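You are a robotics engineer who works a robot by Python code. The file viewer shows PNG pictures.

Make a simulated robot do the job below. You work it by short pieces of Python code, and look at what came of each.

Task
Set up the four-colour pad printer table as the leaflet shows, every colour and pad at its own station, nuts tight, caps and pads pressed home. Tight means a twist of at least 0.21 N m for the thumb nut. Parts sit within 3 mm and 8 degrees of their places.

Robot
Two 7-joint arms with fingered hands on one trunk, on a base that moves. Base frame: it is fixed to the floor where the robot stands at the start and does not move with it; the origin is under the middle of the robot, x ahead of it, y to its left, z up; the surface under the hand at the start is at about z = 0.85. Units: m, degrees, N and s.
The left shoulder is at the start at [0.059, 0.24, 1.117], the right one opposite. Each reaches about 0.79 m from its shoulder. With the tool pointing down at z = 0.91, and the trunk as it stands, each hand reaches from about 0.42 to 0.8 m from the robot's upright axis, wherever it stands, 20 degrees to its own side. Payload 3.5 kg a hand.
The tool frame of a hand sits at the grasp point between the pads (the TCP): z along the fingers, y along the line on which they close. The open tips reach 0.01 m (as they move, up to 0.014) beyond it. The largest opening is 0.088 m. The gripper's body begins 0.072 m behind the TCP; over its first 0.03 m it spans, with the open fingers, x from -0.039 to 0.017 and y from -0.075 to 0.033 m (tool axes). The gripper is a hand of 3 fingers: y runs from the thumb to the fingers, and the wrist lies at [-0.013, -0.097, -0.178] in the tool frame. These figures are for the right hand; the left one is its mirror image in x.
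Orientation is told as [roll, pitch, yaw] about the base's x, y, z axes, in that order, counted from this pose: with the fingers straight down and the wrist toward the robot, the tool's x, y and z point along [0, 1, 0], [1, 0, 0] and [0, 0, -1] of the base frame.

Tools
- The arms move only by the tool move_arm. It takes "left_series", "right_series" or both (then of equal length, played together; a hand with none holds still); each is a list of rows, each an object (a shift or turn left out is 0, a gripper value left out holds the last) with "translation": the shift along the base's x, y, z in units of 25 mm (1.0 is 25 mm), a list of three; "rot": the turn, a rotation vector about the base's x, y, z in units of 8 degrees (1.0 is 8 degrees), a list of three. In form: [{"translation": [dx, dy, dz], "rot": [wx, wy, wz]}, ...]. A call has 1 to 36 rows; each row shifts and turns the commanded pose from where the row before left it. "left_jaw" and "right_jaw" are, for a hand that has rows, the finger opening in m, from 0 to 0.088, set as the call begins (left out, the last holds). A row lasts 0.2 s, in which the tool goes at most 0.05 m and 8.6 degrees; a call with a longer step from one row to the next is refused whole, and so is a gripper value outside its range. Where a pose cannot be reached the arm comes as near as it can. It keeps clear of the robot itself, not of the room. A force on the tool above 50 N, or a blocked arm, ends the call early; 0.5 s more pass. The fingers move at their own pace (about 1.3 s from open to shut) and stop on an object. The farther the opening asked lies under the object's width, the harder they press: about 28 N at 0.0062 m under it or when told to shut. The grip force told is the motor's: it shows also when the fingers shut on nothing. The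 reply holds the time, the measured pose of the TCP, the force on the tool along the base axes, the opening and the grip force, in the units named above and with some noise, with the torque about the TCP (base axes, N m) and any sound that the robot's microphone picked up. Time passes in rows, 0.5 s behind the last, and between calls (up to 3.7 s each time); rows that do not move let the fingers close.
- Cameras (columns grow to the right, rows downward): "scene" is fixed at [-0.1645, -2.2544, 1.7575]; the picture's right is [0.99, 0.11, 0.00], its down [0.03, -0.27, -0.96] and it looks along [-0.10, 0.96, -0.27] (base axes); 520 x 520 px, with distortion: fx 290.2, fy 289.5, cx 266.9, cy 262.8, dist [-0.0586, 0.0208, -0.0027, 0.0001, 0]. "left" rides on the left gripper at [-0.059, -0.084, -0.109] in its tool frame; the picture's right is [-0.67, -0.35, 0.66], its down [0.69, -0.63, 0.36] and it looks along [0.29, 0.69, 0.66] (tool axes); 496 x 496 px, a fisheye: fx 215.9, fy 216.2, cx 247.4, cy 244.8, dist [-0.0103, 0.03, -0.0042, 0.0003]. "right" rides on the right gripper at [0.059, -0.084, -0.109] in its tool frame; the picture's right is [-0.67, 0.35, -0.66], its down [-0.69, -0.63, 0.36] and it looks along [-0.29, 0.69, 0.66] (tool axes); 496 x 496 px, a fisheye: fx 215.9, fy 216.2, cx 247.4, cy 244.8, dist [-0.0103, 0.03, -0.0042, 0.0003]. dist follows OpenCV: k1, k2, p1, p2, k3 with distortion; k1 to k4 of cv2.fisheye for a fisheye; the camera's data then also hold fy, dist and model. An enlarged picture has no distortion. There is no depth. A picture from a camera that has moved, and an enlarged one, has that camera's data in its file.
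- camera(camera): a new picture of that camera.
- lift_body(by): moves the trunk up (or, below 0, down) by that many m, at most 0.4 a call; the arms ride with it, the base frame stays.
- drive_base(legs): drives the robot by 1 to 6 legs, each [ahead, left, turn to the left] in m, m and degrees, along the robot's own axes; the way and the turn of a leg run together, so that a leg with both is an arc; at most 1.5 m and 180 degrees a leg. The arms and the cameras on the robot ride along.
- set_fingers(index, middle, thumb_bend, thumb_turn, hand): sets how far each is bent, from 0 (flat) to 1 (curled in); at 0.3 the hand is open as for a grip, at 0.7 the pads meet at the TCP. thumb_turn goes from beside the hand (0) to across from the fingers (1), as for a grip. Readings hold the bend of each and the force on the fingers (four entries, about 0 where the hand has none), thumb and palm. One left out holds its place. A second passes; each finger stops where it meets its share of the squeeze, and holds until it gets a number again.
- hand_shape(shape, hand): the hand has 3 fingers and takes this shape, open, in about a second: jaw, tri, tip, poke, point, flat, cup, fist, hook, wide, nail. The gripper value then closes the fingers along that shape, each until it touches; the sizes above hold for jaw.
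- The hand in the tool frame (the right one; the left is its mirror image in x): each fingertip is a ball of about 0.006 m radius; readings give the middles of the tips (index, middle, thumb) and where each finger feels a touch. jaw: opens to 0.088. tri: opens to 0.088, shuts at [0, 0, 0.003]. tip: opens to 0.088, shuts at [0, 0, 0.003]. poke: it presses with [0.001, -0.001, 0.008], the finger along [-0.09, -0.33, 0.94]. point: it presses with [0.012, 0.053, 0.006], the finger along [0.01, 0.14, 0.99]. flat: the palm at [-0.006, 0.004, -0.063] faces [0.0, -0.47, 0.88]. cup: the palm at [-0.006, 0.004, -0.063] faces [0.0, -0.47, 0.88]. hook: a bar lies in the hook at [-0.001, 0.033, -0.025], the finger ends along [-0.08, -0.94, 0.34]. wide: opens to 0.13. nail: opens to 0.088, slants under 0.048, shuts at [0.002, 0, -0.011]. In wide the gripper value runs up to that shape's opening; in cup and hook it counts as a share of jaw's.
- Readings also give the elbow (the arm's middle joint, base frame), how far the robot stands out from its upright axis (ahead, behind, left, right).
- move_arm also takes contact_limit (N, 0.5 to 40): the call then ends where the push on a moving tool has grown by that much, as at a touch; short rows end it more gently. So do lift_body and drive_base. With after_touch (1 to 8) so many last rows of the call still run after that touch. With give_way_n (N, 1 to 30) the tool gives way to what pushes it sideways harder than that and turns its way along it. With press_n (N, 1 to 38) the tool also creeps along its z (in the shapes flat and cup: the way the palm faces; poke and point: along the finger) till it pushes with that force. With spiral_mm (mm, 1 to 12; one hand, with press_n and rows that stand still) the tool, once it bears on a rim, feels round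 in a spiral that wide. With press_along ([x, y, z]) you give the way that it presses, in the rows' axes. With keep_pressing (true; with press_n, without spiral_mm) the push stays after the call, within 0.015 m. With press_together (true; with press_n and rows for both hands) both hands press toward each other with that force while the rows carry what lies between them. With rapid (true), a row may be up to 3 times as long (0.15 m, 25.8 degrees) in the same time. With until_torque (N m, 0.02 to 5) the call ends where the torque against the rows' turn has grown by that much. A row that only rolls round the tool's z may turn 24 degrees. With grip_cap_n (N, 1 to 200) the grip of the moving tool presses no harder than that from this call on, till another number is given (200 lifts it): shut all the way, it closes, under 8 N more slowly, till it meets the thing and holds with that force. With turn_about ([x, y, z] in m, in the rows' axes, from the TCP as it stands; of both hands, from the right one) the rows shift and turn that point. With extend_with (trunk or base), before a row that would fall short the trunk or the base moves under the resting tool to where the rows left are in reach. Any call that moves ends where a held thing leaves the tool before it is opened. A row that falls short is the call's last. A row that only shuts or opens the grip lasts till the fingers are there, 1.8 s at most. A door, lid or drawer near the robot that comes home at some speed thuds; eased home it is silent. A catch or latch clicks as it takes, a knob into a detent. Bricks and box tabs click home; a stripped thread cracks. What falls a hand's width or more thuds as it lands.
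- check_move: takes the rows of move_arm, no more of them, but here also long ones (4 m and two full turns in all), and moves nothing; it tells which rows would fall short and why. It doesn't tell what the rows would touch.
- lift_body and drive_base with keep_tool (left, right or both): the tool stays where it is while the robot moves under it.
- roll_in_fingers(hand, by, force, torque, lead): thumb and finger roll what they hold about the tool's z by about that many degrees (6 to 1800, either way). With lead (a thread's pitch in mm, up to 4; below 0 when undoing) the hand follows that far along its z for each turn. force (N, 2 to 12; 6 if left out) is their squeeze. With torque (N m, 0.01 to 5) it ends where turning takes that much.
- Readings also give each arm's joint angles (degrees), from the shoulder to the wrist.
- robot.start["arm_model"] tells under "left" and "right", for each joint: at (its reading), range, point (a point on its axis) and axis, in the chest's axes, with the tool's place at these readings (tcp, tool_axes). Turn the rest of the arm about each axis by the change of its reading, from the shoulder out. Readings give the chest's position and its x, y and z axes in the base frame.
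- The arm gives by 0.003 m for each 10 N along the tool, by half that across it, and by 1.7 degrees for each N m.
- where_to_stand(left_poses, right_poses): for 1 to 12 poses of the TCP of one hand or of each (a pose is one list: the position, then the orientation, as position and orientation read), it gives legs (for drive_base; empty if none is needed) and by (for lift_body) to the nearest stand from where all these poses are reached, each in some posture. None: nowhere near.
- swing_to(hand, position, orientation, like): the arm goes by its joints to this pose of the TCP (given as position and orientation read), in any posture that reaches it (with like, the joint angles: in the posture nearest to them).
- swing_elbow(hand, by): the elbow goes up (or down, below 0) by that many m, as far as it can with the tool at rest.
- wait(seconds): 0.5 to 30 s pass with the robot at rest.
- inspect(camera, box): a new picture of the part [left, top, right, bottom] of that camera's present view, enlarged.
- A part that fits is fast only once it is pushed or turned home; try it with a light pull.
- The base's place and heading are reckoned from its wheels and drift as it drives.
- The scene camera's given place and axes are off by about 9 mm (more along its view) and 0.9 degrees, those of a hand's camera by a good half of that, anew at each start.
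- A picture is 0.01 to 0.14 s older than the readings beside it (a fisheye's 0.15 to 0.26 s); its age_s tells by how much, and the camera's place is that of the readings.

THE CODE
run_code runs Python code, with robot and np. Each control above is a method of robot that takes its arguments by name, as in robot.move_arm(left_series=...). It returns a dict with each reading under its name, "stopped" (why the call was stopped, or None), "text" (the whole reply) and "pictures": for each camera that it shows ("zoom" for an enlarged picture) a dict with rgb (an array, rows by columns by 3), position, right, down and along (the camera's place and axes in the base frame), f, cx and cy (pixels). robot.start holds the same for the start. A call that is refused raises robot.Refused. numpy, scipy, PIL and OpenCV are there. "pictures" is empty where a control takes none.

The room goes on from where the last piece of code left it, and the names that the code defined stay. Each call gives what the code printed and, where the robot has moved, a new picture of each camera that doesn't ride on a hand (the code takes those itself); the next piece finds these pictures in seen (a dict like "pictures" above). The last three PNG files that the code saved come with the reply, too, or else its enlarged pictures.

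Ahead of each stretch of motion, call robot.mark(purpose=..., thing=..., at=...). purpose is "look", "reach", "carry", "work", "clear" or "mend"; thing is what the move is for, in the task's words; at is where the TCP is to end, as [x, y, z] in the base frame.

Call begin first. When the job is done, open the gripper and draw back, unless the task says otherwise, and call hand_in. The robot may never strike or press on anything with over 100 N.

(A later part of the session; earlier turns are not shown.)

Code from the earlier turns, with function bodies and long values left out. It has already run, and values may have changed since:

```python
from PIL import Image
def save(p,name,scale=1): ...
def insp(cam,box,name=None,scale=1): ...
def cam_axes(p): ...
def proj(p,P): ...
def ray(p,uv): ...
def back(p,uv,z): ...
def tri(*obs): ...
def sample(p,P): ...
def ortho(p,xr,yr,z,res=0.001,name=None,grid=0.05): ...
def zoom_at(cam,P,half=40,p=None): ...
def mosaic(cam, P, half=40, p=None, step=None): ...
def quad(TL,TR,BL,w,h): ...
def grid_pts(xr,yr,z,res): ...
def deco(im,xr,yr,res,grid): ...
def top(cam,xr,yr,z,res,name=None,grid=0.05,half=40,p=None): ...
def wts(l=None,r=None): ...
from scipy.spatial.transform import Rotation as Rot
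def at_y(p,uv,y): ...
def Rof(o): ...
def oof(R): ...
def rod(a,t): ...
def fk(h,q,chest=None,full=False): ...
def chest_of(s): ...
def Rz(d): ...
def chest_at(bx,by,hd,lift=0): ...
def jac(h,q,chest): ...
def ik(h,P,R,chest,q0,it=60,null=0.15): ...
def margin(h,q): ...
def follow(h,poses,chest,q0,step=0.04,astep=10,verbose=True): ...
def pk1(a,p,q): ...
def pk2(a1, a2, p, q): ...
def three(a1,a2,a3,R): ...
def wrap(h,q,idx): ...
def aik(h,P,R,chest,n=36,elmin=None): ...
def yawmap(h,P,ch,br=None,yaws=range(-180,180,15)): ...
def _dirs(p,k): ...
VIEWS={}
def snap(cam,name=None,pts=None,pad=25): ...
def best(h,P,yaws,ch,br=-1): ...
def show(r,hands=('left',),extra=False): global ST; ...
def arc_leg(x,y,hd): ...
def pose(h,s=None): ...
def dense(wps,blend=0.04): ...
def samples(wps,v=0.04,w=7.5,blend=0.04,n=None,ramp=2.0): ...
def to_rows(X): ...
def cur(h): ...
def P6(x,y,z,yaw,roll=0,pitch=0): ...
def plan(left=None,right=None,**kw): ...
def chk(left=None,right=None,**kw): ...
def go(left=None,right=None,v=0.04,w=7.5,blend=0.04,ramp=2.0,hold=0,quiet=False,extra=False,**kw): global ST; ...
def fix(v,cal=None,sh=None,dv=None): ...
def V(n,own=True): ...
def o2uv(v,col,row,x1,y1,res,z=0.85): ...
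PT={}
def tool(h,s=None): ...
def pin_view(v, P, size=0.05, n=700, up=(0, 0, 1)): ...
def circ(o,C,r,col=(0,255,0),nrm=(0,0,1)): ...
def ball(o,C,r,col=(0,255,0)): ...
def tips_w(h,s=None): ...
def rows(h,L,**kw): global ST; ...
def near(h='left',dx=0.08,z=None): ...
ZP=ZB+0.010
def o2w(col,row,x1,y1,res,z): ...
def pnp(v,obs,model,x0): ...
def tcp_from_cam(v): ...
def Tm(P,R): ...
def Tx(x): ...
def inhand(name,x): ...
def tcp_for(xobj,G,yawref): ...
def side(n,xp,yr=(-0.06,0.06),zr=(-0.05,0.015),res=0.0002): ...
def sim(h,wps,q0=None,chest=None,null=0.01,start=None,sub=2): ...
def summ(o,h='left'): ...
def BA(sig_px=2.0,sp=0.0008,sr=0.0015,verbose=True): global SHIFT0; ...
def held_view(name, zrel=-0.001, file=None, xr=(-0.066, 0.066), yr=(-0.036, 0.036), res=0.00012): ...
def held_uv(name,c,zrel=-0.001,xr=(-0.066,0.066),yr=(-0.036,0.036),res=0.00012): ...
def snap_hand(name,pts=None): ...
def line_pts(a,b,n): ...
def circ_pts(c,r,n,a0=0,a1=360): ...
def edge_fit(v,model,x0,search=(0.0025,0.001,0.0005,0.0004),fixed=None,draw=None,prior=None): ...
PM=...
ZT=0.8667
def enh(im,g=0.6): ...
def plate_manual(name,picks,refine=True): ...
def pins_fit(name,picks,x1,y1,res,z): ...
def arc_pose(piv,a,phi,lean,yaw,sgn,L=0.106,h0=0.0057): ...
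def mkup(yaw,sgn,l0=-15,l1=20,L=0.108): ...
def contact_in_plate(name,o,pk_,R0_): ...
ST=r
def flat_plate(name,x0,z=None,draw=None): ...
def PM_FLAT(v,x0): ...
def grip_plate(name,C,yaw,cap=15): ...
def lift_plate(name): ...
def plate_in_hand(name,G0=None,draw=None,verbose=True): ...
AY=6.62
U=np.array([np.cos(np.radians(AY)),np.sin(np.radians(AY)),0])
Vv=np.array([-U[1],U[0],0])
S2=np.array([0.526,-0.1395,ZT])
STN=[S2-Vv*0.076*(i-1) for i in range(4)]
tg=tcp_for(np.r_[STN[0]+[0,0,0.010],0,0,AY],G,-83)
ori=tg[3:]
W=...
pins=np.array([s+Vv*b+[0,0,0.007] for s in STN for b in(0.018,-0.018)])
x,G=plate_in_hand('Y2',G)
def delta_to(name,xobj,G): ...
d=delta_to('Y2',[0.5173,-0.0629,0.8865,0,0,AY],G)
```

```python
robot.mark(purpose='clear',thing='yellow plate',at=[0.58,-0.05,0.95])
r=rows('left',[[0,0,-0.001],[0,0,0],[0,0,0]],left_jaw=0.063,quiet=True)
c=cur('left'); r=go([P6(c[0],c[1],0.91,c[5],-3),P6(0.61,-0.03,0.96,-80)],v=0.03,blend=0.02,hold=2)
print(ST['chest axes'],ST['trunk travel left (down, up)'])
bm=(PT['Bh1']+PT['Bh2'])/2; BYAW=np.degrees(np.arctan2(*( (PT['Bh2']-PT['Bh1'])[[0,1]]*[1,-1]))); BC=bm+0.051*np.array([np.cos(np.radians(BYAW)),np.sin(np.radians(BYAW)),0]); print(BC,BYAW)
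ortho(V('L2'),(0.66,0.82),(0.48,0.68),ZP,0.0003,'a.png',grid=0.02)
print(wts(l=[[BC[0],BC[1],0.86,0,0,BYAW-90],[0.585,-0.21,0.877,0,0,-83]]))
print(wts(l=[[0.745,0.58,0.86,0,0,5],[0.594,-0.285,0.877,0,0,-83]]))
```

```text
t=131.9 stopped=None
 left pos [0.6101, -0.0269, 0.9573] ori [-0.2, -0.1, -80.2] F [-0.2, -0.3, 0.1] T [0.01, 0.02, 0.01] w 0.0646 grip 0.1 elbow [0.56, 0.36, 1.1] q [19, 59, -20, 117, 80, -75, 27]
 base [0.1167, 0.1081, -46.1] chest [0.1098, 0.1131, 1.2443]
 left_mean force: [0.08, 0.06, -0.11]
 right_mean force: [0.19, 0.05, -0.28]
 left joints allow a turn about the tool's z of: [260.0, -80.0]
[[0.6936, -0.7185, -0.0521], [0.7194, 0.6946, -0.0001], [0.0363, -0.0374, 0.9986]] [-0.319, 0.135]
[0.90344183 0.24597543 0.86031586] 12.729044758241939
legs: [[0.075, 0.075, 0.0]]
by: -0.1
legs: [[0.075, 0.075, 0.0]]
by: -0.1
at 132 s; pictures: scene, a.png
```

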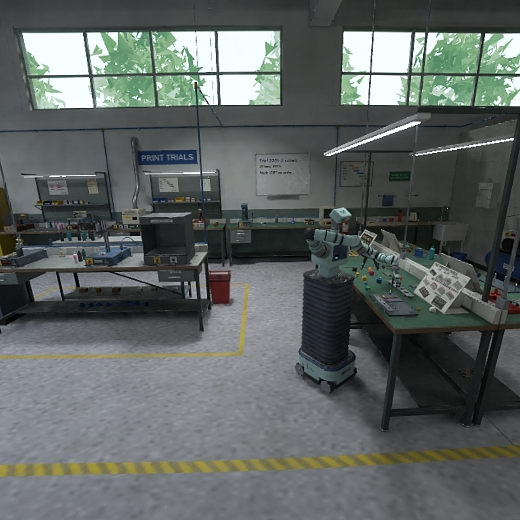

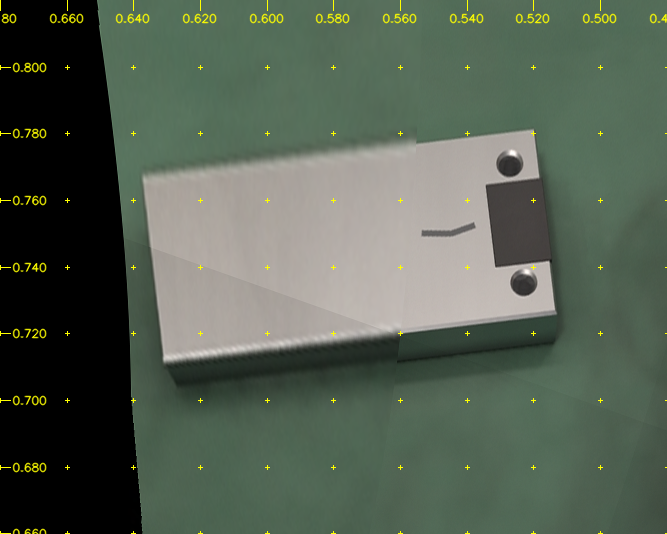

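```python
robot.mark(purpose='reach',thing='blue plate',at=[0.903,0.246,0.86])
r=show(robot.lift_body(by=-0.19,keep_tool='left'),('left','right')); print(r['chest axes'])
W=[P6(0.80,0.17,0.96,-78),P6(BC[0],BC[1],0.92,BYAW-90),P6(BC[0],BC[1],0.89,BYAW-90)]
chk(W+[P6(BC[0],BC[1],0.858,BYAW-90)]); o1=sim('left',W+[P6(BC[0],BC[1],0.86,BYAW-90)]); print(summ(o1))
back_=[P6(0.87,0.235,0.893,-80),P6(0.70,0.05,0.893,-83),P6(0.68,-0.15,0.897,-83),P6(0.585,-0.209,0.895,-83),P6(0.585,-0.209,0.877,-83)]
o2=sim('left',back_,o1[-1][1],start=P6(BC[0],BC[1],0.86,BYAW-90)); print(summ(o2))
for x_,q,pts,e in o1[::4]+o2[::4]: print(x_[:3].round(2),q.round(0),pts[3].round(2))
```

```text
t=135.3 stopped=None
 left pos [0.6087, -0.0286, 0.9594] ori [0.5, -0.1, -79.9] F [-0.1, 0.7, 0.1] T [0.02, -0.01, -0.01] w 0.0646 grip 0.1 elbow [0.63, 0.34, 1.05] q [34, 90, 7, 133, 118, -86, 46]
 right pos [0.2981, -0.3894, 1.0144] ori [-2.4, -3.0, -12.9] F [0.6, -0.4, -0.7] T [-0.02, 0.02, -0.02] w 0.0876 grip 0.1 elbow [-0.09, -0.4, 1.14] q [103, 97, -61, 128, -104, 73, -172]
 base [0.1167, 0.1081, -46.1] chest [0.158, 0.0633, 1.0426]
[[0.6672, -0.6912, -0.2776], [0.7194, 0.6946, -0.0001], [0.1929, -0.1997, 0.9607]]
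14 rows: every row is in reach
left fingertips at the last pose, as now bent (base frame): [[0.907, 0.209, 0.852], [0.922, 0.211, 0.853], [0.896, 0.284, 0.853]]
minmarg 12 err 0.000 maxdq 7 elbow min [0.62 0.34 0.96] end q [  27.   73.   33.   51.  123. -118.  -26.] elbow [0.62 0.34 0.96]
minmarg 26 err 0.000 maxdq 6 elbow min [0.64 0.14 0.93] end q [  64.   49.  -29.  114.   91. -101.   54.] elbow [0.64 0.14 0.93]
[ 0.61 -0.02  0.96] [ 32.  90.   9. 132. 118. -87.  45.] [0.62 0.34 1.04]
[0.66 0.03 0.96] [ 14.  82.  30. 124. 125. -97.  34.] [0.6  0.37 1.  ]
[0.72 0.08 0.96] [   8.   77.   40.  114.  130. -106.   23.] [0.59 0.39 0.98]
[0.77 0.14 0.96] [   7.   76.   44.  100.  135. -113.   13.] [0.58 0.39 0.97]
[0.83 0.19 0.95] [  11.   77.   43.   83.  135. -119.    1.] [0.59 0.38 0.98]
[0.89 0.23 0.93] [  24.   79.   35.   59.  132. -122.  -14.] [0.61 0.35 0.99]
[0.9  0.25 0.87] [  27.   73.   33.   51.  123. -118.  -25.] [0.62 0.34 0.97]
[0.9  0.24 0.86] [  25.   73.   34.   53.  124. -118.  -25.] [0.62 0.34 0.96]
[0.85 0.21 0.89] [  13.   72.   40.   76.  131. -118.  -11.] [0.59 0.38 0.95]
[0.79 0.15 0.89] [   8.   69.   39.   95.  128. -111.    0.] [0.58 0.38 0.94]
[0.74 0.09 0.89] [   9.   68.   34.  110.  124. -105.   11.] [0.58 0.38 0.93]
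[0.7  0.03 0.89] [ 17.  70.  22. 118. 117. -98.  21.] [0.6  0.36 0.94]
[ 0.69 -0.05  0.9 ] [ 37.  70.   1. 116. 110. -96.  29.] [0.63 0.3  0.95]
[ 0.68 -0.13  0.9 ] [ 54.  62. -14. 109. 103. -98.  36.] [0.65 0.22 0.94]
[ 0.62 -0.18  0.9 ] [  63.   55.  -24.  112.   97. -100.   48.] [0.65 0.17 0.94]
[ 0.58 -0.21  0.88] [  64.   49.  -29.  114.   91. -101.   54.] [0.64 0.14 0.93]
at 135 s; pictures: scene
```

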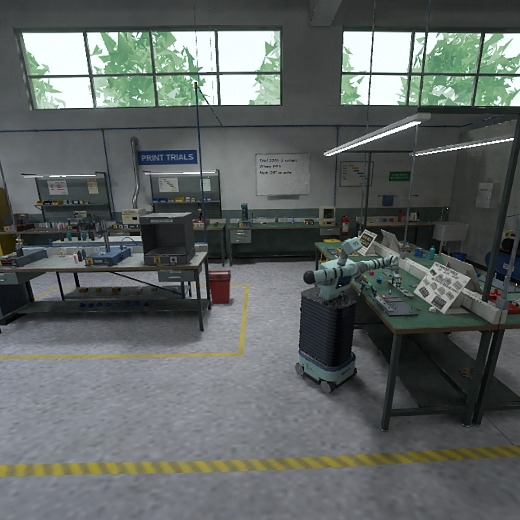

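```python
def sim_swing(h,q,by,chest=None):
    chest=chest or chest_of(ST); q=np.array(q,float); P,R=fk(h,q,chest); z0=fk(h,q,chest,True)[2][3][2]
    for _ in range(300):
        p,RT,J,pts=jac(h,q,chest); dz=z0+by-pts[3][2]
        if abs(dz)<0.002: break
        n=np.linalg.svd(J)[2][-1]; g=(fk(h,q+n*0.1,chest,True)[2][3][2]-pts[3][2])
        qn=q+n*np.sign(g*dz)*1.0+np.degrees(np.linalg.pinv(J)@np.r_[P-p,Rot.from_matrix(R@RT.T).as_rotvec()])
        if margin(h,qn)<1: break
        q=qn
    return q
for by in(0.06,0.09,0.12):
    q=sim_swing('left',ST['left_joint angles'],by); o1=sim('left',W+[P6(BC[0],BC[1],0.86,BYAW-90)],q); o2=sim('left',back_,o1[-1][1],start=P6(BC[0],BC[1],0.86,BYAW-90))
    print(by,q.round(0)); print('  ',summ(o1)); print('  ',summ(o2))
Image.fromarray(np.zeros((8,8,3),np.uint8)).save('a.png')
```

```text
0.06 [ 28. 103.   7. 132. 118. -70.  39.]
   minmarg 13 err 0.000 maxdq 8 elbow min [0.61 0.35 0.97] end q [  24.   76.   29.   51.  127. -113.  -28.] elbow [0.61 0.35 0.97]
   minmarg 26 err 0.000 maxdq 6 elbow min [0.65 0.15 0.95] end q [ 67.  53. -34. 114.  91. -96.  54.] elbow [0.65 0.15 0.95]
0.09 [  8. 109.  23. 131. 118. -62.  35.]
   minmarg 14 err 0.000 maxdq 7 elbow min [0.61 0.35 0.98] end q [  22.   78.   25.   51.  130. -109.  -30.] elbow [0.61 0.35 0.98]
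   minmarg 26 err 0.000 maxdq 8 elbow min [0.66 0.15 0.96] end q [ 69.  55. -37. 114.  91. -92.  54.] elbow [0.66 0.15 0.96]
0.12 [-65. 110.  93. 129. 115. -60.  34.]
   minmarg 1 err 0.000 maxdq 26 elbow min [0.61 0.37 1.04] end q [ 15.  93.  -2.  51. 155. -89. -45.] elbow [0.61 0.37 1.04]
   minmarg 0 err 0.009 maxdq 17 elbow min [0.61 0.37 1.05] end q [-65. 147.  81. 106.  96. -46.  45.] elbow [0.63 0.17 1.14]
at 135 s; pictures: a.png
```

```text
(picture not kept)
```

```python
W=[P6(0.72,0.08,1.01,-79),P6(BC[0]-0.03,BC[1]-0.01,1.0,BYAW-90),P6(BC[0],BC[1],0.94,BYAW-90)]
o1=sim('left',W); print(summ(o1))
for by in(0.05,0.07,0.09,0.11):
    q=sim_swing('left',o1[-1][1],by); o2=sim('left',[P6(BC[0],BC[1],0.86,BYAW-90)]+back_,q,start=W[-1])
    print(by,q.round(0),summ(o2))
Image.fromarray(np.zeros((8,8,3),np.uint8)).save('a.png')
```

```text
minmarg 12 err 0.000 maxdq 6 elbow min [0.6  0.38 1.01] end q [  33.   82.   29.   48.  132. -125.  -18.] elbow [0.63 0.34 1.01]
0.05 [  22.   95.    7.   47.  152. -105.  -32.] minmarg 0 err 0.009 maxdq 17 elbow min [0.6  0.38 1.03] end q [-64. 147.  80. 106.  96. -45.  45.] elbow [0.63 0.17 1.14]
0.07 [ 22. 100.  -5.  47. 161. -99. -38.] minmarg 0 err 0.012 maxdq 14 elbow min [0.61 0.37 1.05] end q [-61. 147.  77. 107.  97. -43.  45.] elbow [0.63 0.17 1.15]
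0.09 [ 22. 101.  -7.  47. 163. -98. -39.] minmarg 0 err 0.012 maxdq 14 elbow min [0.61 0.37 1.06] end q [-61. 147.  77. 107.  97. -43.  45.] elbow [0.63 0.17 1.14]
0.11 [ 22. 101.  -7.  47. 163. -98. -39.] minmarg 0 err 0.012 maxdq 14 elbow min [0.61 0.37 1.06] end q [-61. 147.  77. 107.  97. -43.  45.] elbow [0.63 0.17 1.14]
at 135 s; pictures: a.png
```

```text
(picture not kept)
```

```python
for by in(0.0,0.02,0.03,0.04):
    q=sim_swing('left',o1[-1][1],by); o2=sim('left',[P6(BC[0],BC[1],0.86,BYAW-90)]+back_,q,start=W[-1])
    print(by,q.round(0),summ(o2)); print('    ',[tuple(p[2][3].round(2)) for p in o2[::6]])
Image.fromarray(np.zeros((8,8,3),np.uint8)).save('a.png')
```

```text
0.0 [  33.   82.   29.   48.  132. -125.  -18.] minmarg 26 err 0.000 maxdq 6 elbow min [0.64 0.14 0.93] end q [  64.   49.  -30.  114.   91. -101.   54.] elbow [0.64 0.14 0.93]
     [(np.float64(0.63), np.float64(0.34), np.float64(1.01)), (np.float64(0.6), np.float64(0.37), np.float64(0.96)), (np.float64(0.58), np.float64(0.39), np.float64(0.93)), (np.float64(0.59), np.float64(0.37), np.float64(0.94)), (np.float64(0.64), np.float64(0.28), np.float64(0.95)), (np.float64(0.65), np.float64(0.18), np.float64(0.94))]
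0.02 [  27.   87.   20.   48.  139. -116.  -24.] minmarg 25 err 0.000 maxdq 8 elbow min [0.66 0.15 0.97] end q [ 69.  56. -38. 114.  91. -91.  54.] elbow [0.66 0.15 0.97]
     [(np.float64(0.62), np.float64(0.35), np.float64(1.03)), (np.float64(0.59), np.float64(0.39), np.float64(0.99)), (np.float64(0.57), np.float64(0.41), np.float64(0.97)), (np.float64(0.59), np.float64(0.39), np.float64(0.99)), (np.float64(0.64), np.float64(0.3), np.float64(1.0)), (np.float64(0.66), np.float64(0.19), np.float64(0.98))]
0.03 [  25.   90.   16.   47.  144. -112.  -27.] minmarg 21 err 0.000 maxdq 13 elbow min [0.66 0.16 0.98] end q [ 72.  58. -42. 114.  91. -87.  54.] elbow [0.66 0.16 0.98]
     [(np.float64(0.62), np.float64(0.36), np.float64(1.04)), (np.float64(0.59), np.float64(0.39), np.float64(1.01)), (np.float64(0.57), np.float64(0.41), np.float64(1.0)), (np.float64(0.58), np.float64(0.4), np.float64(1.02)), (np.float64(0.64), np.float64(0.31), np.float64(1.03)), (np.float64(0.67), np.float64(0.2), np.float64(0.99))]
0.04 [  23.   92.   12.   47.  148. -108.  -30.] minmarg 1 err 0.020 maxdq 20 elbow min [0.6  0.38 1.01] end q [-55. 146.  70. 109.  98. -40.  44.] elbow [0.62 0.18 1.16]
     [(np.float64(0.61), np.float64(0.36), np.float64(1.05)), (np.float64(0.58), np.float64(0.4), np.float64(1.02)), (np.float64(0.57), np.float64(0.42), np.float64(1.02)), (np.float64(0.58), np.float64(0.4), np.float64(1.05)), (np.float64(0.59), np.float64(0.26), np.float64(1.21)), (np.float64(0.61), np.float64(0.19), np.float64(1.19))]
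at 135 s; pictures: a.png
```

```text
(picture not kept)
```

```python
robot.mark(purpose='reach',thing='blue plate',at=[0.903,0.246,0.86])
r=go(W,blend=0.05,left_jaw=0.066,hold=1)
dz=1.036-r['left_elbow'][2]
if abs(dz)>0.008: r=show(robot.swing_elbow(hand='left',by=float(dz)))
else: r=robot.wait(seconds=0.5); ST=r
vv=snap('left','B0',np.vstack([grid_pts((0.83,0.97),(0.15,0.30),0.86,0.02).reshape(-1,3),PT['barL'],PT['barR']]),pad=3)
x,C=flat_plate('B0',[bm[0],bm[1],BYAW]); ortho(V('B0'),(0.80,1.0),(0.08,0.32),ZP,0.0003,'a.png',grid=0.02)
```

```text
t=139.2 stopped=None
 left pos [0.9046, 0.2478, 0.9366] ori [-0.4, 0.0, -77.4] F [-0.8, 0.1, -0.7] T [0.01, -0.01, -0.04] w 0.0669 grip 0.0 elbow [0.63, 0.34, 1.01] q [31, 82, 29, 48, 133, -126, -18]
 base [0.1167, 0.1081, -46.1] chest [0.1592, 0.064, 1.0408]
 left joints allow a turn about the tool's z of: [20.0, -180.0]
t=140.1 stopped=None
 left pos [0.9053, 0.2457, 0.9371] ori [-0.4, 0.0, -77.4] F [-0.3, -0.8, 0.7] T [-0.01, 0.01, -0.02] w 0.0669 grip 0.2 elbow [0.62, 0.36, 1.03] q [26, 88, 21, 48, 141, -116, -24]
 base [0.1167, 0.1081, -46.1] chest [0.1596, 0.0622, 1.0407]
B0 (78, 104, 0.17) [ 0.8557  0.2325  0.8579  0.      0.     13.3355] centre [0.9053 0.2443 0.8579]
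at 140 s; pictures: scene, a.png
```

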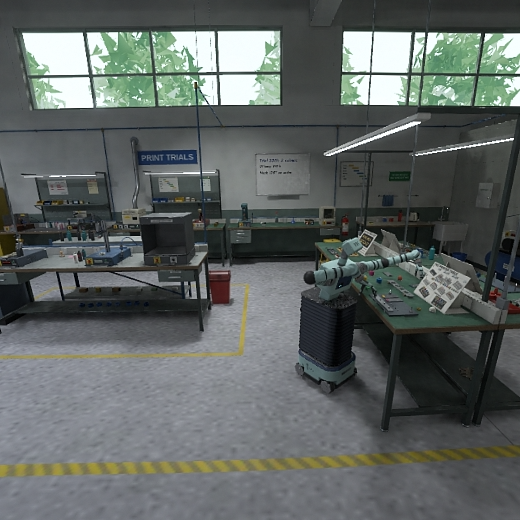

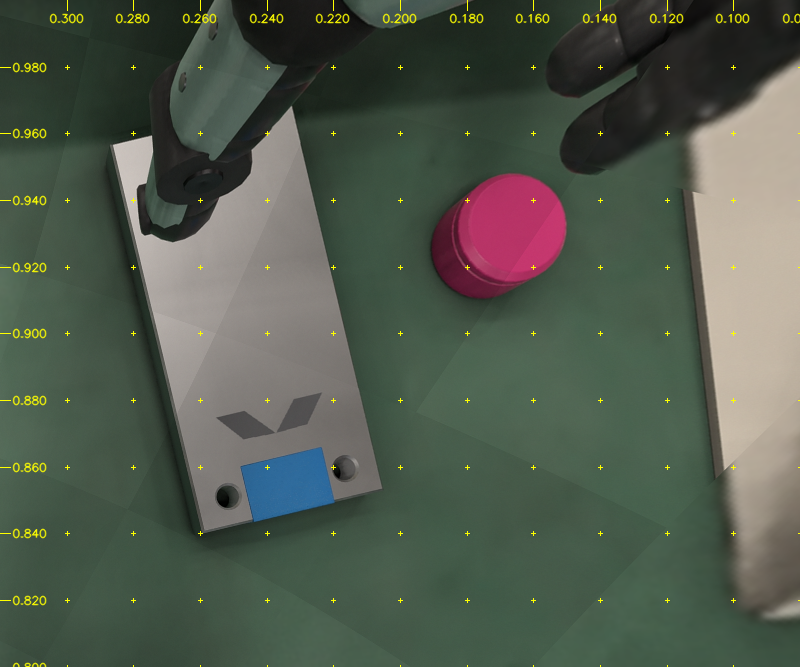

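```python
def rel_go(name,wps,**kw):
    # waypoints in the frame of that view -> moves relative to where the hand stands
    P,R=tcp_from_cam(VIEWS[name]); c=cur('left'); off=np.r_[c[:3]-P,0,0,0]
    return go([np.array(w,float)+off for w in wps],**kw)
def grip_plate(name,x,C,yawref,cap=15,off=0.0015):
    a=np.array([np.cos(np.radians(x[5])),np.sin(np.radians(x[5]))]); yaw=(x[5]-90-yawref+180)%360-180+yawref; xy=C[:2]+a*off
    rel_go(name,[P6(*xy,C[2]+0.025,yaw),P6(*xy,C[2]+0.0025,yaw)],v=0.018,blend=0.01,quiet=True)
    r=rows('left',[[0,0,0]]*5,press_n=4,quiet=True); print('press',r['left_position'],r['left_contact_force'],r.get('left_touch'))
    r=rows('left',[[0,0,0]]*5,press_n=4,left_jaw=0.0,grip_cap_n=cap)
grip_plate('B0',x,C,-77)
tgB=np.r_[STN[2][:2]+U[:2]*0.052,0.8765]
robot.mark(purpose='carry',thing='blue plate',at=tgB.tolist())
x,G=lift_plate('B1')
```

```text
press [0.9057, 0.2432, 0.861] [1.2, 0.2, 5.5] [None, [0.0075, 0.0398, 0.0099], None]
t=145.2 stopped=None
 left pos [0.9057, 0.2428, 0.8609] ori [-0.1, -0.3, -76.8] F [0.9, -2.0, 4.8] T [-0.13, -0.01, -0.02] w 0.0551 grip 0.2 elbow [0.61, 0.36, 0.99] q [20, 80, 24, 52, 132, -106, -31]
   tips [[-0.0056, 0.0304, 0.0032], [0.0089, 0.0298, 0.0036], [0.0004, -0.0392, 0.0021]] ff [4.1, 0.0, 0.1, 0.0, 0.0, 0.0]
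 base [0.1167, 0.1081, -46.1] chest [0.1594, 0.0648, 1.0415]
 left_mean force: [0.53, -1.18, 4.0]
 left_touch: [[-0.0086, 0.031, 0.01], None, None]
 right_mean force: [-0.15, -0.04, -0.14]
 left joints allow a turn about the tool's z of: [20.0, -170.0]
t=146.7 stopped=None
 left pos [0.9061, 0.2431, 0.8695] ori [-0.1, 0.0, -76.4] F [0.6, -0.7, -5.0] T [-0.02, 0.01, 0.01] w 0.0505 grip 15.5 elbow [0.61, 0.36, 0.99] q [20, 81, 24, 53, 133, -107, -29]
   tips [[-0.0051, 0.0269, 0.0044], [0.0088, 0.0279, 0.0029], [-0.0005, -0.0362, 0.0031]] ff [9.6, 4.9, 0.0, 0.0, 14.5, 0.1]
 base [0.1167, 0.1081, -46.1] chest [0.1597, 0.0629, 1.0419]
 left_mean force: [-0.02, -0.48, -5.35]
 left_touch: [[-0.0054, 0.0239, 0.0041], [0.0091, 0.0243, 0.0024], [-0.0001, -0.0328, 0.002]]
 right_mean force: [-0.1, 0.39, -0.08]
 left joints allow a turn about the tool's z of: [20.0, -180.0]
B1 (87, 90, 0.07) centre [-1.47 -3.86 -0.04] z at thumb -0.21 fingers 0.13 front 1.82 rear -1.89 world [ 0.8559  0.234   0.8685  0.2782 -1.494  13.6956]
at 147 s; pictures: scene, a.png
```

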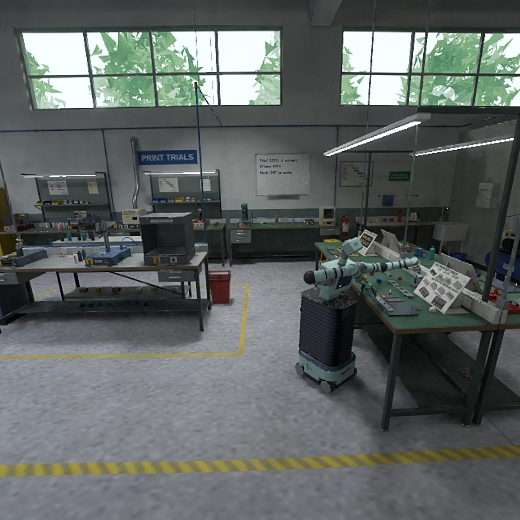

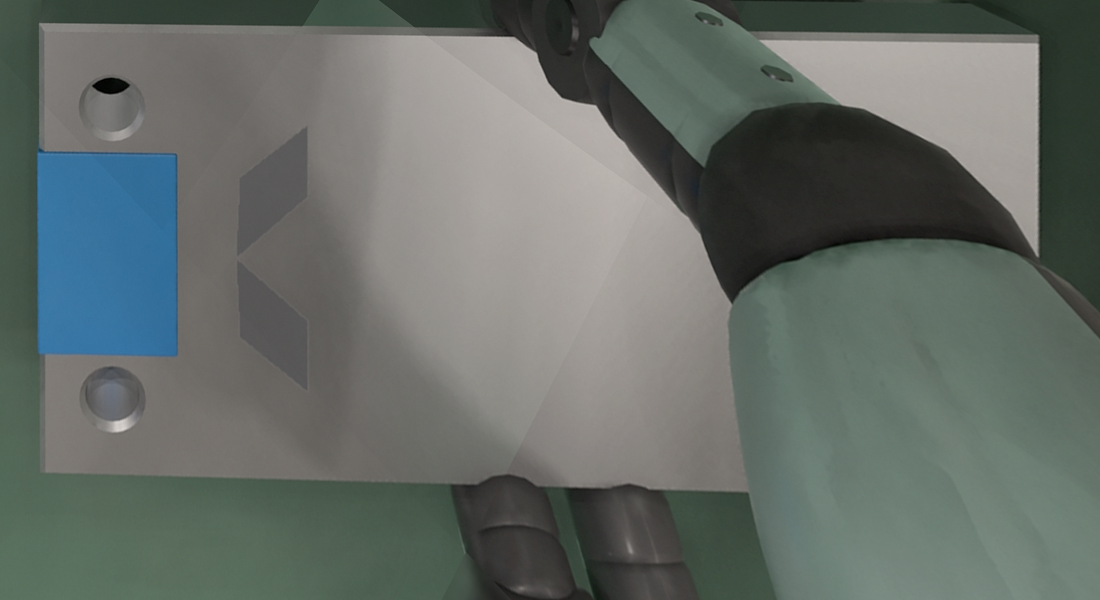

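```python
tg=tcp_for(np.r_[STN[2]+[0,0,0.010],0,0,AY],G,-83); print(tg.round(4)); ori=tg[3:]
W=[np.r_[0.875,0.238,0.893,-1,0,-77],np.r_[0.73,0.165,0.894,ori],np.r_[0.676,0.08,0.895,ori]]
W2=[np.r_[0.676,-0.08,0.898,ori],np.r_[tg[0]+0.015,tg[1]+0.012,0.898,ori],tg+[0,0,0.014,0,0,0]]
chk(W+W2); print(summ(sim('left',W+W2)))
r=go(W,v=0.013,ramp=3,blend=0.03,hold=2,extra=True)
snap_hand('B2'); x,G=plate_in_hand('B2',G); Image.fromarray(enh(held_view('B2'),0.8)).resize((550,300)).save('a.png')
```

```text
[  0.5873  -0.2128   0.8766  -1.7686  -0.3551 -83.5016]
18 rows: every row is in reach
left fingertips at the last pose, as now bent (base frame): [[0.586, -0.24, 0.887], [0.6, -0.239, 0.887], [0.584, -0.177, 0.887]]
minmarg 22 err 0.000 maxdq 11 elbow min [0.54 0.44 0.97] end q [ 73.  58. -40. 112.  94. -88.  53.] elbow [0.66 0.15 0.98]
t=152.6 stopped=None
 left pos [0.6742, 0.0798, 0.8959] ori [-1.7, -0.4, -83.9] F [-0.2, 0.7, -5.9] T [0.0, -0.02, 0.03] w 0.0505 grip 14.6 elbow [0.56, 0.43, 0.98] q [-10, 77, 43, 124, 126, -87, 12]
   tips [[-0.0051, 0.0269, 0.0044], [0.0088, 0.0279, 0.0029], [-0.0005, -0.0362, 0.0031]] ff [9.7, 5.0, 0.0, 0.0, 14.6, 0.1]
 base [0.1166, 0.1081, -46.1] chest [0.1621, 0.062, 1.0357]
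 left_mean force: [-0.36, -0.43, -4.95]
 left_touch: [[-0.0048, 0.0237, 0.0043], [0.0095, 0.0246, 0.0037], [0.0, -0.0319, 0.0031]]
 right_mean force: [-0.06, -0.45, 0.0]
 left joints allow a turn about the tool's z of: [50.0, -110.0]
B2 (89, 90, 0.22) centre [-1.39 -3.89  0.81] z at thumb 0.69 fingers 0.94 front 4.18 rear -2.55 world [ 0.623   0.0783  0.8924 -0.2002 -1.3788  6.0086]
at 153 s; pictures: scene, a.png
```

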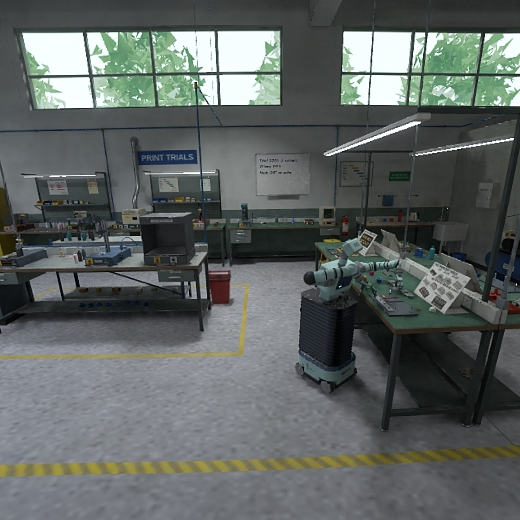

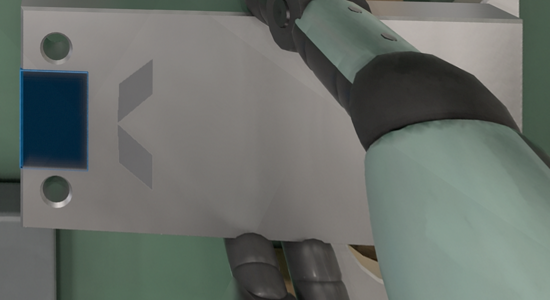

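```python
tg=tcp_for(np.r_[STN[2]+[0,0,0.010],0,0,AY],G,-83); print(tg.round(4)); ori=tg[3:]
W2=[np.r_[0.674,-0.04,0.897,ori],np.r_[tg[0]+0.008,tg[1]+0.012,0.897,ori],tg+[0,0,0.0145,0,0,0]]
print(summ(sim('left',W2)))
r=go(W2,v=0.013,ramp=3,blend=0.03,hold=2,extra=True)
snap_hand('B3',pins[2:]); x,G=plate_in_hand('B3',G)
ortho(V('B3',own=False),(0.49,0.58),(-0.34,-0.10),0.8767,0.0002,'a.png',grid=0.02)
```

```text
[  0.5873  -0.2128   0.8775  -3.2144  -0.264  -83.3005]
minmarg 21 err 0.000 maxdq 13 elbow min [0.56 0.42 0.98] end q [ 75.  59. -41. 112.  96. -87.  54.] elbow [0.67 0.15 0.98]
t=159.4 stopped=None
 left pos [0.589, -0.2148, 0.8917] ori [-3.1, -0.2, -83.5] F [-0.9, 0.8, -5.1] T [0.01, -0.04, 0.01] w 0.0505 grip 14.7 elbow [0.66, 0.15, 0.98] q [74, 59, -40, 112, 96, -88, 53]
   tips [[-0.0051, 0.0269, 0.0044], [0.0088, 0.0279, 0.0029], [-0.0005, -0.0362, 0.0031]] ff [9.4, 5.2, 0.0, 0.0, 14.7, 0.0]
 base [0.1167, 0.1081, -46.1] chest [0.1599, 0.062, 1.0402]
 left_mean force: [-0.23, 0.17, -5.46]
 left_touch: [[-0.0054, 0.024, 0.0032], [0.0098, 0.0236, 0.0028], [-0.0002, -0.0319, 0.0034]]
 right_mean force: [-0.14, -0.05, -0.13]
 left joints allow a turn about the tool's z of: [100.0, -130.0]
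B3 (87, 90, 0.17) centre [-1.82 -4.01  2.16] z at thumb 2.16 fingers 2.15 front 9.03 rear -4.72 world [ 0.5364 -0.2149  0.8875 -0.0158 -3.2358  6.5543]
at 159 s; pictures: scene, a.png
```

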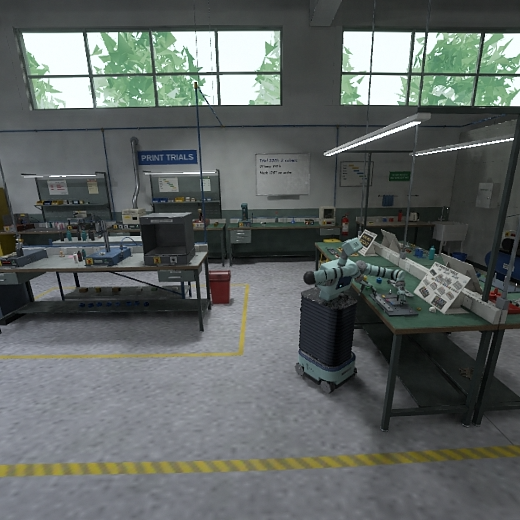

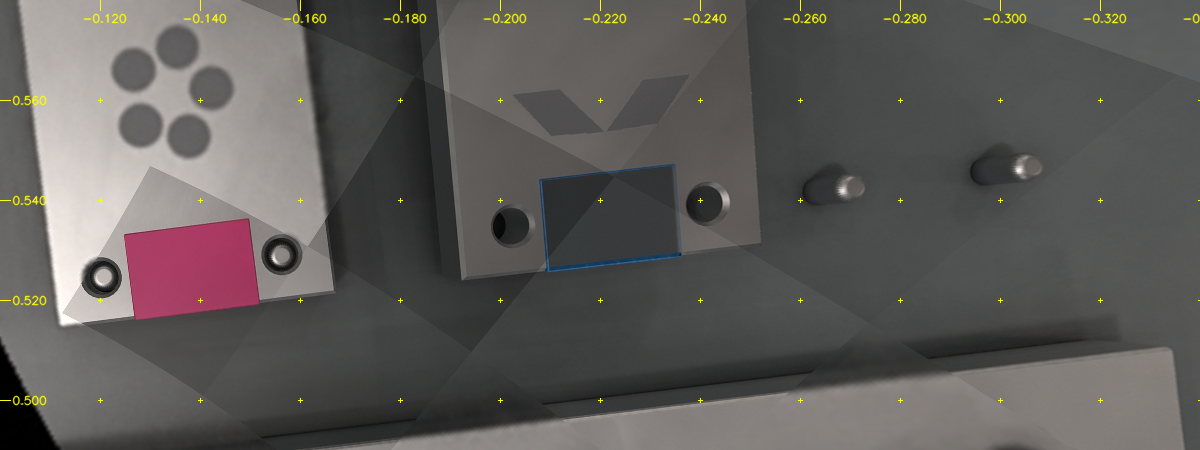

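```python
st,ay=pins_fit('B3',dict(p3=(103,277),p4=(281,256),p7=(851,187),p8=(1028,166)),0.58,-0.10,0.0002,0.8767)
d=delta_to('B3',[st[2][0],st[2][1],st[2][2]+0.0115,0,-1.0,ay],G); print(st[2].round(4),d.round(4))
r=rows('left',[d/2,d/2]+[[0,0,-0.002]]*7+[[0,0,0]],contact_limit=6)
r=show(robot.wait(seconds=0.5),extra=True)
snap_hand('B4'); Image.fromarray(enh(held_view('B4'))).save('a.png')
```

```text
pins: station1 [ 0.5176 -0.063   0.8755  6.8558] res 1.1
[ 0.5358 -0.2139  0.8755] [-0.0005  0.0013 -0.0026 -0.2454  2.2223  0.3021]
t=161.9 stopped=stopped in row 10 (left hand): the force on the tool changed by as much as was asked; the commanded pose now lies on the row's line, as far along as the tool got
 left pos [0.5896, -0.2112, 0.8793] ori [-5.4, -0.1, -83.0] F [-0.9, 0.5, -2.7] T [0.01, 0.03, -0.04] w 0.0504 grip 15.6 elbow [0.67, 0.16, 0.98] q [71, 59, -39, 112, 95, -86, 52]
   tips [[-0.0051, 0.0269, 0.0044], [0.0089, 0.0279, 0.0033], [-0.0009, -0.0356, 0.0032]] ff [9.6, 5.3, 0.1, 0.0, 14.8, 0.1]
 base [0.1166, 0.1081, -46.1] chest [0.1594, 0.0622, 1.0402]
 left_touch: [[-0.0048, 0.0243, 0.0041], [0.0085, 0.0244, 0.0036], [-0.0008, -0.0316, 0.0034]]
 left joints allow a turn about the tool's z of: [100.0, -130.0]
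 stopped in row 10 (left hand): the force on the tool changed by as much as was asked; the commanded pose now lies on the row's line, as far along as the tool got
t=162.4 stopped=None
 left pos [0.5896, -0.2112, 0.8793] ori [-5.4, -0.1, -83.0] F [-0.7, 0.4, -2.8] T [0.0, 0.03, -0.02] w 0.0504 grip 15.2 elbow [0.67, 0.16, 0.98] q [71, 59, -39, 112, 95, -86, 52]
   tips [[-0.0051, 0.0269, 0.0044], [0.0089, 0.0279, 0.0033], [-0.0009, -0.0356, 0.0032]] ff [9.7, 5.2, 0.0, 0.0, 14.8, 0.1]
 base [0.1167, 0.1081, -46.1] chest [0.1594, 0.0621, 1.0402]
 left_mean force: [-1.18, 0.21, -2.42]
 left_touch: [[-0.0049, 0.0241, 0.0038], [0.0078, 0.0242, 0.0023], [-0.0011, -0.0325, 0.0038]]
 right_mean force: [-0.25, 0.23, -0.09]
at 162 s; pictures: scene, a.png
```

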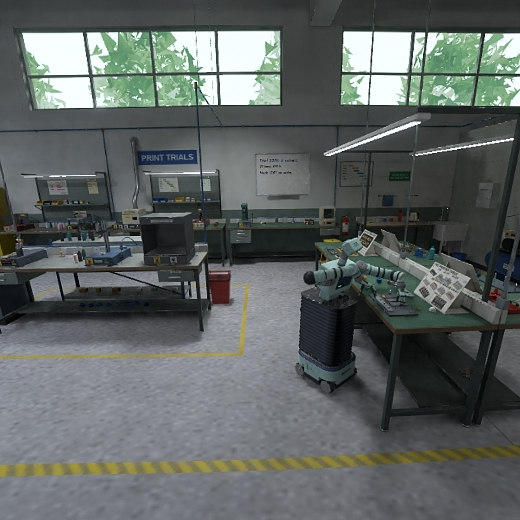

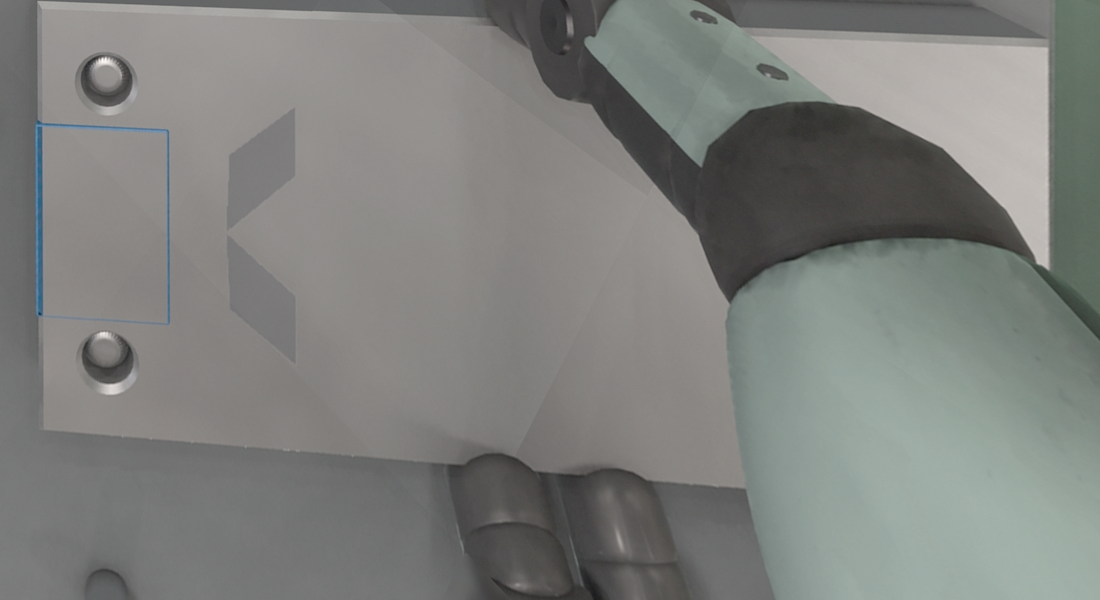

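```python
robot.mark(purpose='clear',thing='blue plate',at=[0.61,-0.18,0.97])
r=rows('left',[[0,0,-0.001],[-0.0002,0.0015,0],[-0.0002,0.0015,0],[0,0,0]],left_jaw=0.065,quiet=True)
c=cur('left'); r=go([P6(c[0],c[1],0.915,c[5],-4),P6(0.62,-0.17,0.98,-75)],v=0.03,blend=0.02,hold=1)
KC=np.array([0.7473,0.5756]); KY=96.7
def chest_lift(l):
    # l: trunk height over the start's
    b=ST['robot x, y, heading']; lx=np.interp(l,[-0.078,0,0.125],[0.061,0.028,-0.009]); pt=np.interp(l,[-0.078,0,0.125],[16.1,10,3.0])
    return (Rz(b[2])@np.array([lx,0,0])+np.array([b[0],b[1],1.121+l]),Rz(b[2])@Rot.from_euler('y',pt,degrees=True).as_matrix())
out=[P6(0.70,0.2,1.02,-40),P6(*KC,0.95,KY-90),P6(*KC,0.86,KY-90)]
leg1=[P6(*KC,0.893,KY-90),P6(0.70,0.42,0.893,-40),P6(0.70,0.27,0.893,-80),P6(0.61,0.14,0.89,-83),P6(0.61,0.14,0.86,-83)]
leg2=[P6(0.66,0.07,0.897,-83),P6(0.675,-0.05,0.897,-83),P6(0.60,-0.275,0.897,-83),P6(0.595,-0.287,0.877,-83)]
for l in(-0.03,0.02,0.06):
    c2=chest_lift(l); dl=l-(ST['chest position'][2]-1.121); q=np.array(ST['left_joint angles']); P,R=fk('left',q,c2)
    q,_,_=ik('left',cur('left')[:3]+[0,0,dl],Rof(cur('left')[3:]),c2,q,null=0)
    o1=sim('left',out,q,c2,start=cur('left')+[0,0,dl,0,0,0]); o2=sim('left',leg1,o1[-1][1],c2,start=out[-1]); o3=sim('left',leg2,o2[-1][1],c2,start=leg1[-1])
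    print(l); [print('  ',summ(o_)) for o_ in(o1,o2,o3)]
Image.fromarray(np.zeros((8,8,3),np.uint8)).save('a.png')
```

```text
t=165.4 stopped=None
 left pos [0.6205, -0.1701, 0.9756] ori [-0.1, -0.2, -75.1] F [1.3, 0.5, 0.8] T [-0.04, -0.03, -0.01] w 0.0661 grip 0.0 elbow [0.67, 0.19, 1.05] q [83, 71, -38, 115, 108, -96, 62]
 base [0.1167, 0.1081, -46.1] chest [0.1607, 0.062, 1.0403]
 left joints allow a turn about the tool's z of: [80.0, -120.0]
-0.03
   minmarg 1 err 0.285 maxdq 11 elbow min [0.66 0.2  1.1 ] end q [ 94. 146. -87.  87. 113. -58.  31.] elbow [0.43 0.47 1.2 ]
   minmarg 1 err 0.285 maxdq 25 elbow min [0.44 0.48 1.16] end q [  96.  133. -116.  137.  114.  -30.  -25.] elbow [0.49 0.45 1.18]
   minmarg 7 err 0.000 maxdq 4 elbow min [0.63 0.08 1.15] end q [105.  51. -99.  90.  92. -41.  44.] elbow [0.63 0.08 1.15]
0.02
   minmarg 0 err 0.068 maxdq 16 elbow min [0.64 0.2  1.15] end q [  99.  140. -147.   77.  146.  -17.  -23.] elbow [0.43 0.49 1.21]
   minmarg 0 err 0.000 maxdq 9 elbow min [0.43 0.49 1.21] end q [  76.  119. -111.  132.  107.  -12.  -27.] elbow [0.53 0.43 1.24]
   minmarg 12 err 0.000 maxdq 5 elbow min [0.61 0.08 1.16] end q [ 94.  45. -95.  81.  89. -39.  39.] elbow [0.61 0.08 1.16]
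0.06
   minmarg 1 err 0.036 maxdq 8 elbow min [0.63 0.22 1.19] end q [  98.  140. -146.   82.  126.  -14.   -5.] elbow [0.43 0.5  1.25]
   minmarg 0 err 0.031 maxdq 15 elbow min [0.4  0.51 1.22] end q [  88.  109. -131.  126.   88.   -3.  -14.] elbow [0.56 0.41 1.26]
   minmarg 16 err 0.000 maxdq 6 elbow min [0.58 0.05 1.21] end q [  96.   37. -112.   73.   96.  -24.   33.] elbow [0.58 0.05 1.21]
at 165 s; pictures: scene, a.png
```

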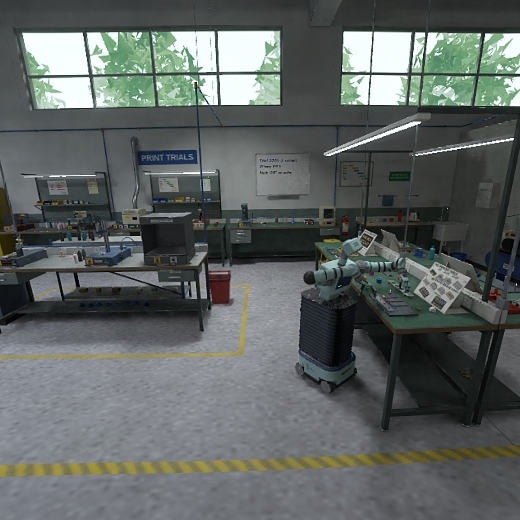

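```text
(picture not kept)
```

```python
def sim_lift_keep(q,l1,h='left',ch0=None):
    ch0=ch0 or chest_of(ST); l0=ch0[0][2]-1.121; P,R=fk(h,q,ch0)
    for l in np.linspace(l0,l1,12): q,_,_=ik(h,P,R,chest_lift(l),q,it=4,null=0)
    return q
for l in(0.02,0.06,0.09):
    c2=chest_lift(l); q=sim_lift_keep(np.array(ST['left_joint angles']),l)
    o1=sim('left',out,q,c2); o2=sim('left',leg1,o1[-1][1],c2,start=out[-1]); o3=sim('left',leg2,o2[-1][1],c2,start=leg1[-1])
    print(l,q.round(0)); [print('  ',summ(o_)) for o_ in(o1,o2,o3)]
Image.fromarray(np.zeros((8,8,3),np.uint8)).save('a.png')
```

```text
0.02 [ 65.  61. -43. 109.  90. -83.  53.]
   minmarg 0 err 0.148 maxdq 24 elbow min [0.64 0.21 1.09] end q [  99.  140. -147.   77.  148.  -17.  -25.] elbow [0.44 0.49 1.21]
   minmarg 0 err 0.000 maxdq 9 elbow min [0.44 0.49 1.21] end q [  76.  119. -111.  132.  107.  -12.  -27.] elbow [0.53 0.43 1.24]
   minmarg 12 err 0.000 maxdq 5 elbow min [0.61 0.08 1.16] end q [ 94.  45. -95.  81.  89. -39.  39.] elbow [0.61 0.08 1.16]
0.06 [ 59.  58. -45. 105.  84. -79.  49.]
   minmarg 0 err 0.035 maxdq 8 elbow min [0.62 0.22 1.11] end q [  98.  139. -147.   82.  128.  -13.   -6.] elbow [0.43 0.5  1.25]
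   minmarg 0 err 0.030 maxdq 15 elbow min [0.45 0.49 1.22] end q [  88.  109. -132.  126.   88.   -3.  -14.] elbow [0.56 0.41 1.26]
   minmarg 16 err 0.000 maxdq 6 elbow min [0.58 0.05 1.21] end q [  97.   37. -112.   73.   96.  -23.   33.] elbow [0.58 0.05 1.21]
0.09 [ 56.  55. -46. 101.  80. -75.  46.]
   minmarg 11 err 0.000 maxdq 8 elbow min [0.61 0.22 1.13] end q [  39.  105. -132.   74.   85.   32.   52.] elbow [0.54 0.43 1.26]
   minmarg 10 err 0.001 maxdq 30 elbow min [0.54 0.44 1.27] end q [  85.  100. -135.  121.  -73.   -6.  150.] elbow [0.58 0.38 1.28]
   minmarg 5 err 0.000 maxdq 4 elbow min [0.54 0.02 1.25] end q [ 101.   26. -135.   65.  -35.    8.  165.] elbow [0.54 0.02 1.25]
at 165 s; pictures: a.png
```

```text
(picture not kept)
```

```python
for l in(-0.02,0.02,0.06):
  for zz,y1 in((0.95,-83),(0.97,-70)):
    out=[P6(0.68,0.15,zz,y1),P6(0.72,0.42,zz,y1+20),P6(*KC,0.93,KY-90),P6(*KC,0.86,KY-90)]
    c2=chest_lift(l); q=sim_lift_keep(np.array(ST['left_joint angles']),l)
    o1=sim('left',out,q,c2); o2=sim('left',leg1,o1[-1][1],c2,start=out[-1]); o3=sim('left',leg2,o2[-1][1],c2,start=leg1[-1])
    print(l,zz,y1); [print('  ',summ(o_)) for o_ in(o1,o2,o3)]
Image.fromarray(np.zeros((8,8,3),np.uint8)).save('a.png')
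```

```text
-0.02 0.95 -83
   minmarg 0 err 0.026 maxdq 17 elbow min [0.65 0.21 1.08] end q [  89.  142. -136.   80.  158.  -20.  -30.] elbow [0.43 0.48 1.2 ]
   minmarg 0 err 0.025 maxdq 8 elbow min [0.43 0.48 1.2 ] end q [ 71. 128. -98. 137. 123. -18. -37.] elbow [0.51 0.43 1.22]
   minmarg 8 err 0.000 maxdq 6 elbow min [0.63 0.09 1.1 ] end q [ 90.  49. -78.  88.  87. -55.  43.] elbow [0.63 0.09 1.1 ]
-0.02 0.97 -70
   minmarg 1 err 0.055 maxdq 15 elbow min [0.65 0.21 1.08] end q [  90.  143. -136.   80.  154.  -21.  -27.] elbow [0.43 0.48 1.2 ]
   minmarg 0 err 0.032 maxdq 9 elbow min [0.43 0.48 1.2 ] end q [ 72. 128. -99. 137. 122. -18. -36.] elbow [0.51 0.43 1.22]
   minmarg 8 err 0.000 maxdq 5 elbow min [0.63 0.09 1.1 ] end q [ 91.  49. -79.  88.  87. -54.  43.] elbow [0.63 0.09 1.1 ]
0.02 0.95 -83
   minmarg 0 err 0.000 maxdq 17 elbow min [0.64 0.21 1.09] end q [ 100.  141. -146.   77.  144.  -17.  -21.] elbow [0.43 0.49 1.21]
   minmarg 0 err 0.000 maxdq 9 elbow min [0.43 0.49 1.21] end q [  76.  119. -111.  132.  107.  -12.  -27.] elbow [0.53 0.43 1.24]
   minmarg 12 err 0.000 maxdq 5 elbow min [0.61 0.08 1.16] end q [ 94.  45. -95.  81.  89. -39.  39.] elbow [0.61 0.08 1.16]
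0.02 0.97 -70
   minmarg 0 err 0.004 maxdq 12 elbow min [0.64 0.21 1.09] end q [  99.  140. -147.   77.  147.  -17.  -24.] elbow [0.44 0.49 1.21]
   minmarg 0 err 0.000 maxdq 9 elbow min [0.43 0.49 1.21] end q [  75.  119. -110.  132.  107.  -12.  -27.] elbow [0.53 0.43 1.24]
   minmarg 12 err 0.000 maxdq 5 elbow min [0.61 0.08 1.16] end q [ 93.  45. -95.  81.  89. -39.  39.] elbow [0.61 0.08 1.16]
0.06 0.95 -83
   minmarg 0 err 0.049 maxdq 19 elbow min [0.62 0.22 1.11] end q [  83.  133. -141.   86.  158.   -7.  -30.] elbow [0.45 0.48 1.28]
   minmarg 0 err 0.045 maxdq 14 elbow min [0.46 0.49 1.23] end q [  90.  109. -133.  126.   88.   -3.  -14.] elbow [0.56 0.41 1.26]
   minmarg 15 err 0.000 maxdq 6 elbow min [0.58 0.05 1.21] end q [  97.   37. -113.   73.   97.  -23.   32.] elbow [0.58 0.05 1.21]
0.06 0.97 -70
   minmarg 1 err 0.049 maxdq 14 elbow min [0.62 0.22 1.11] end q [  82.  133. -141.   86.  162.   -7.  -33.] elbow [0.45 0.48 1.28]
   minmarg 1 err 0.045 maxdq 15 elbow min [0.46 0.49 1.23] end q [  88.  109. -131.  126.   88.   -3.  -14.] elbow [0.56 0.41 1.26]
   minmarg 17 err 0.000 maxdq 6 elbow min [0.59 0.05 1.21] end q [  96.   37. -112.   73.   96.  -24.   33.] elbow [0.59 0.05 1.21]
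at 165 s; pictures: a.png
```

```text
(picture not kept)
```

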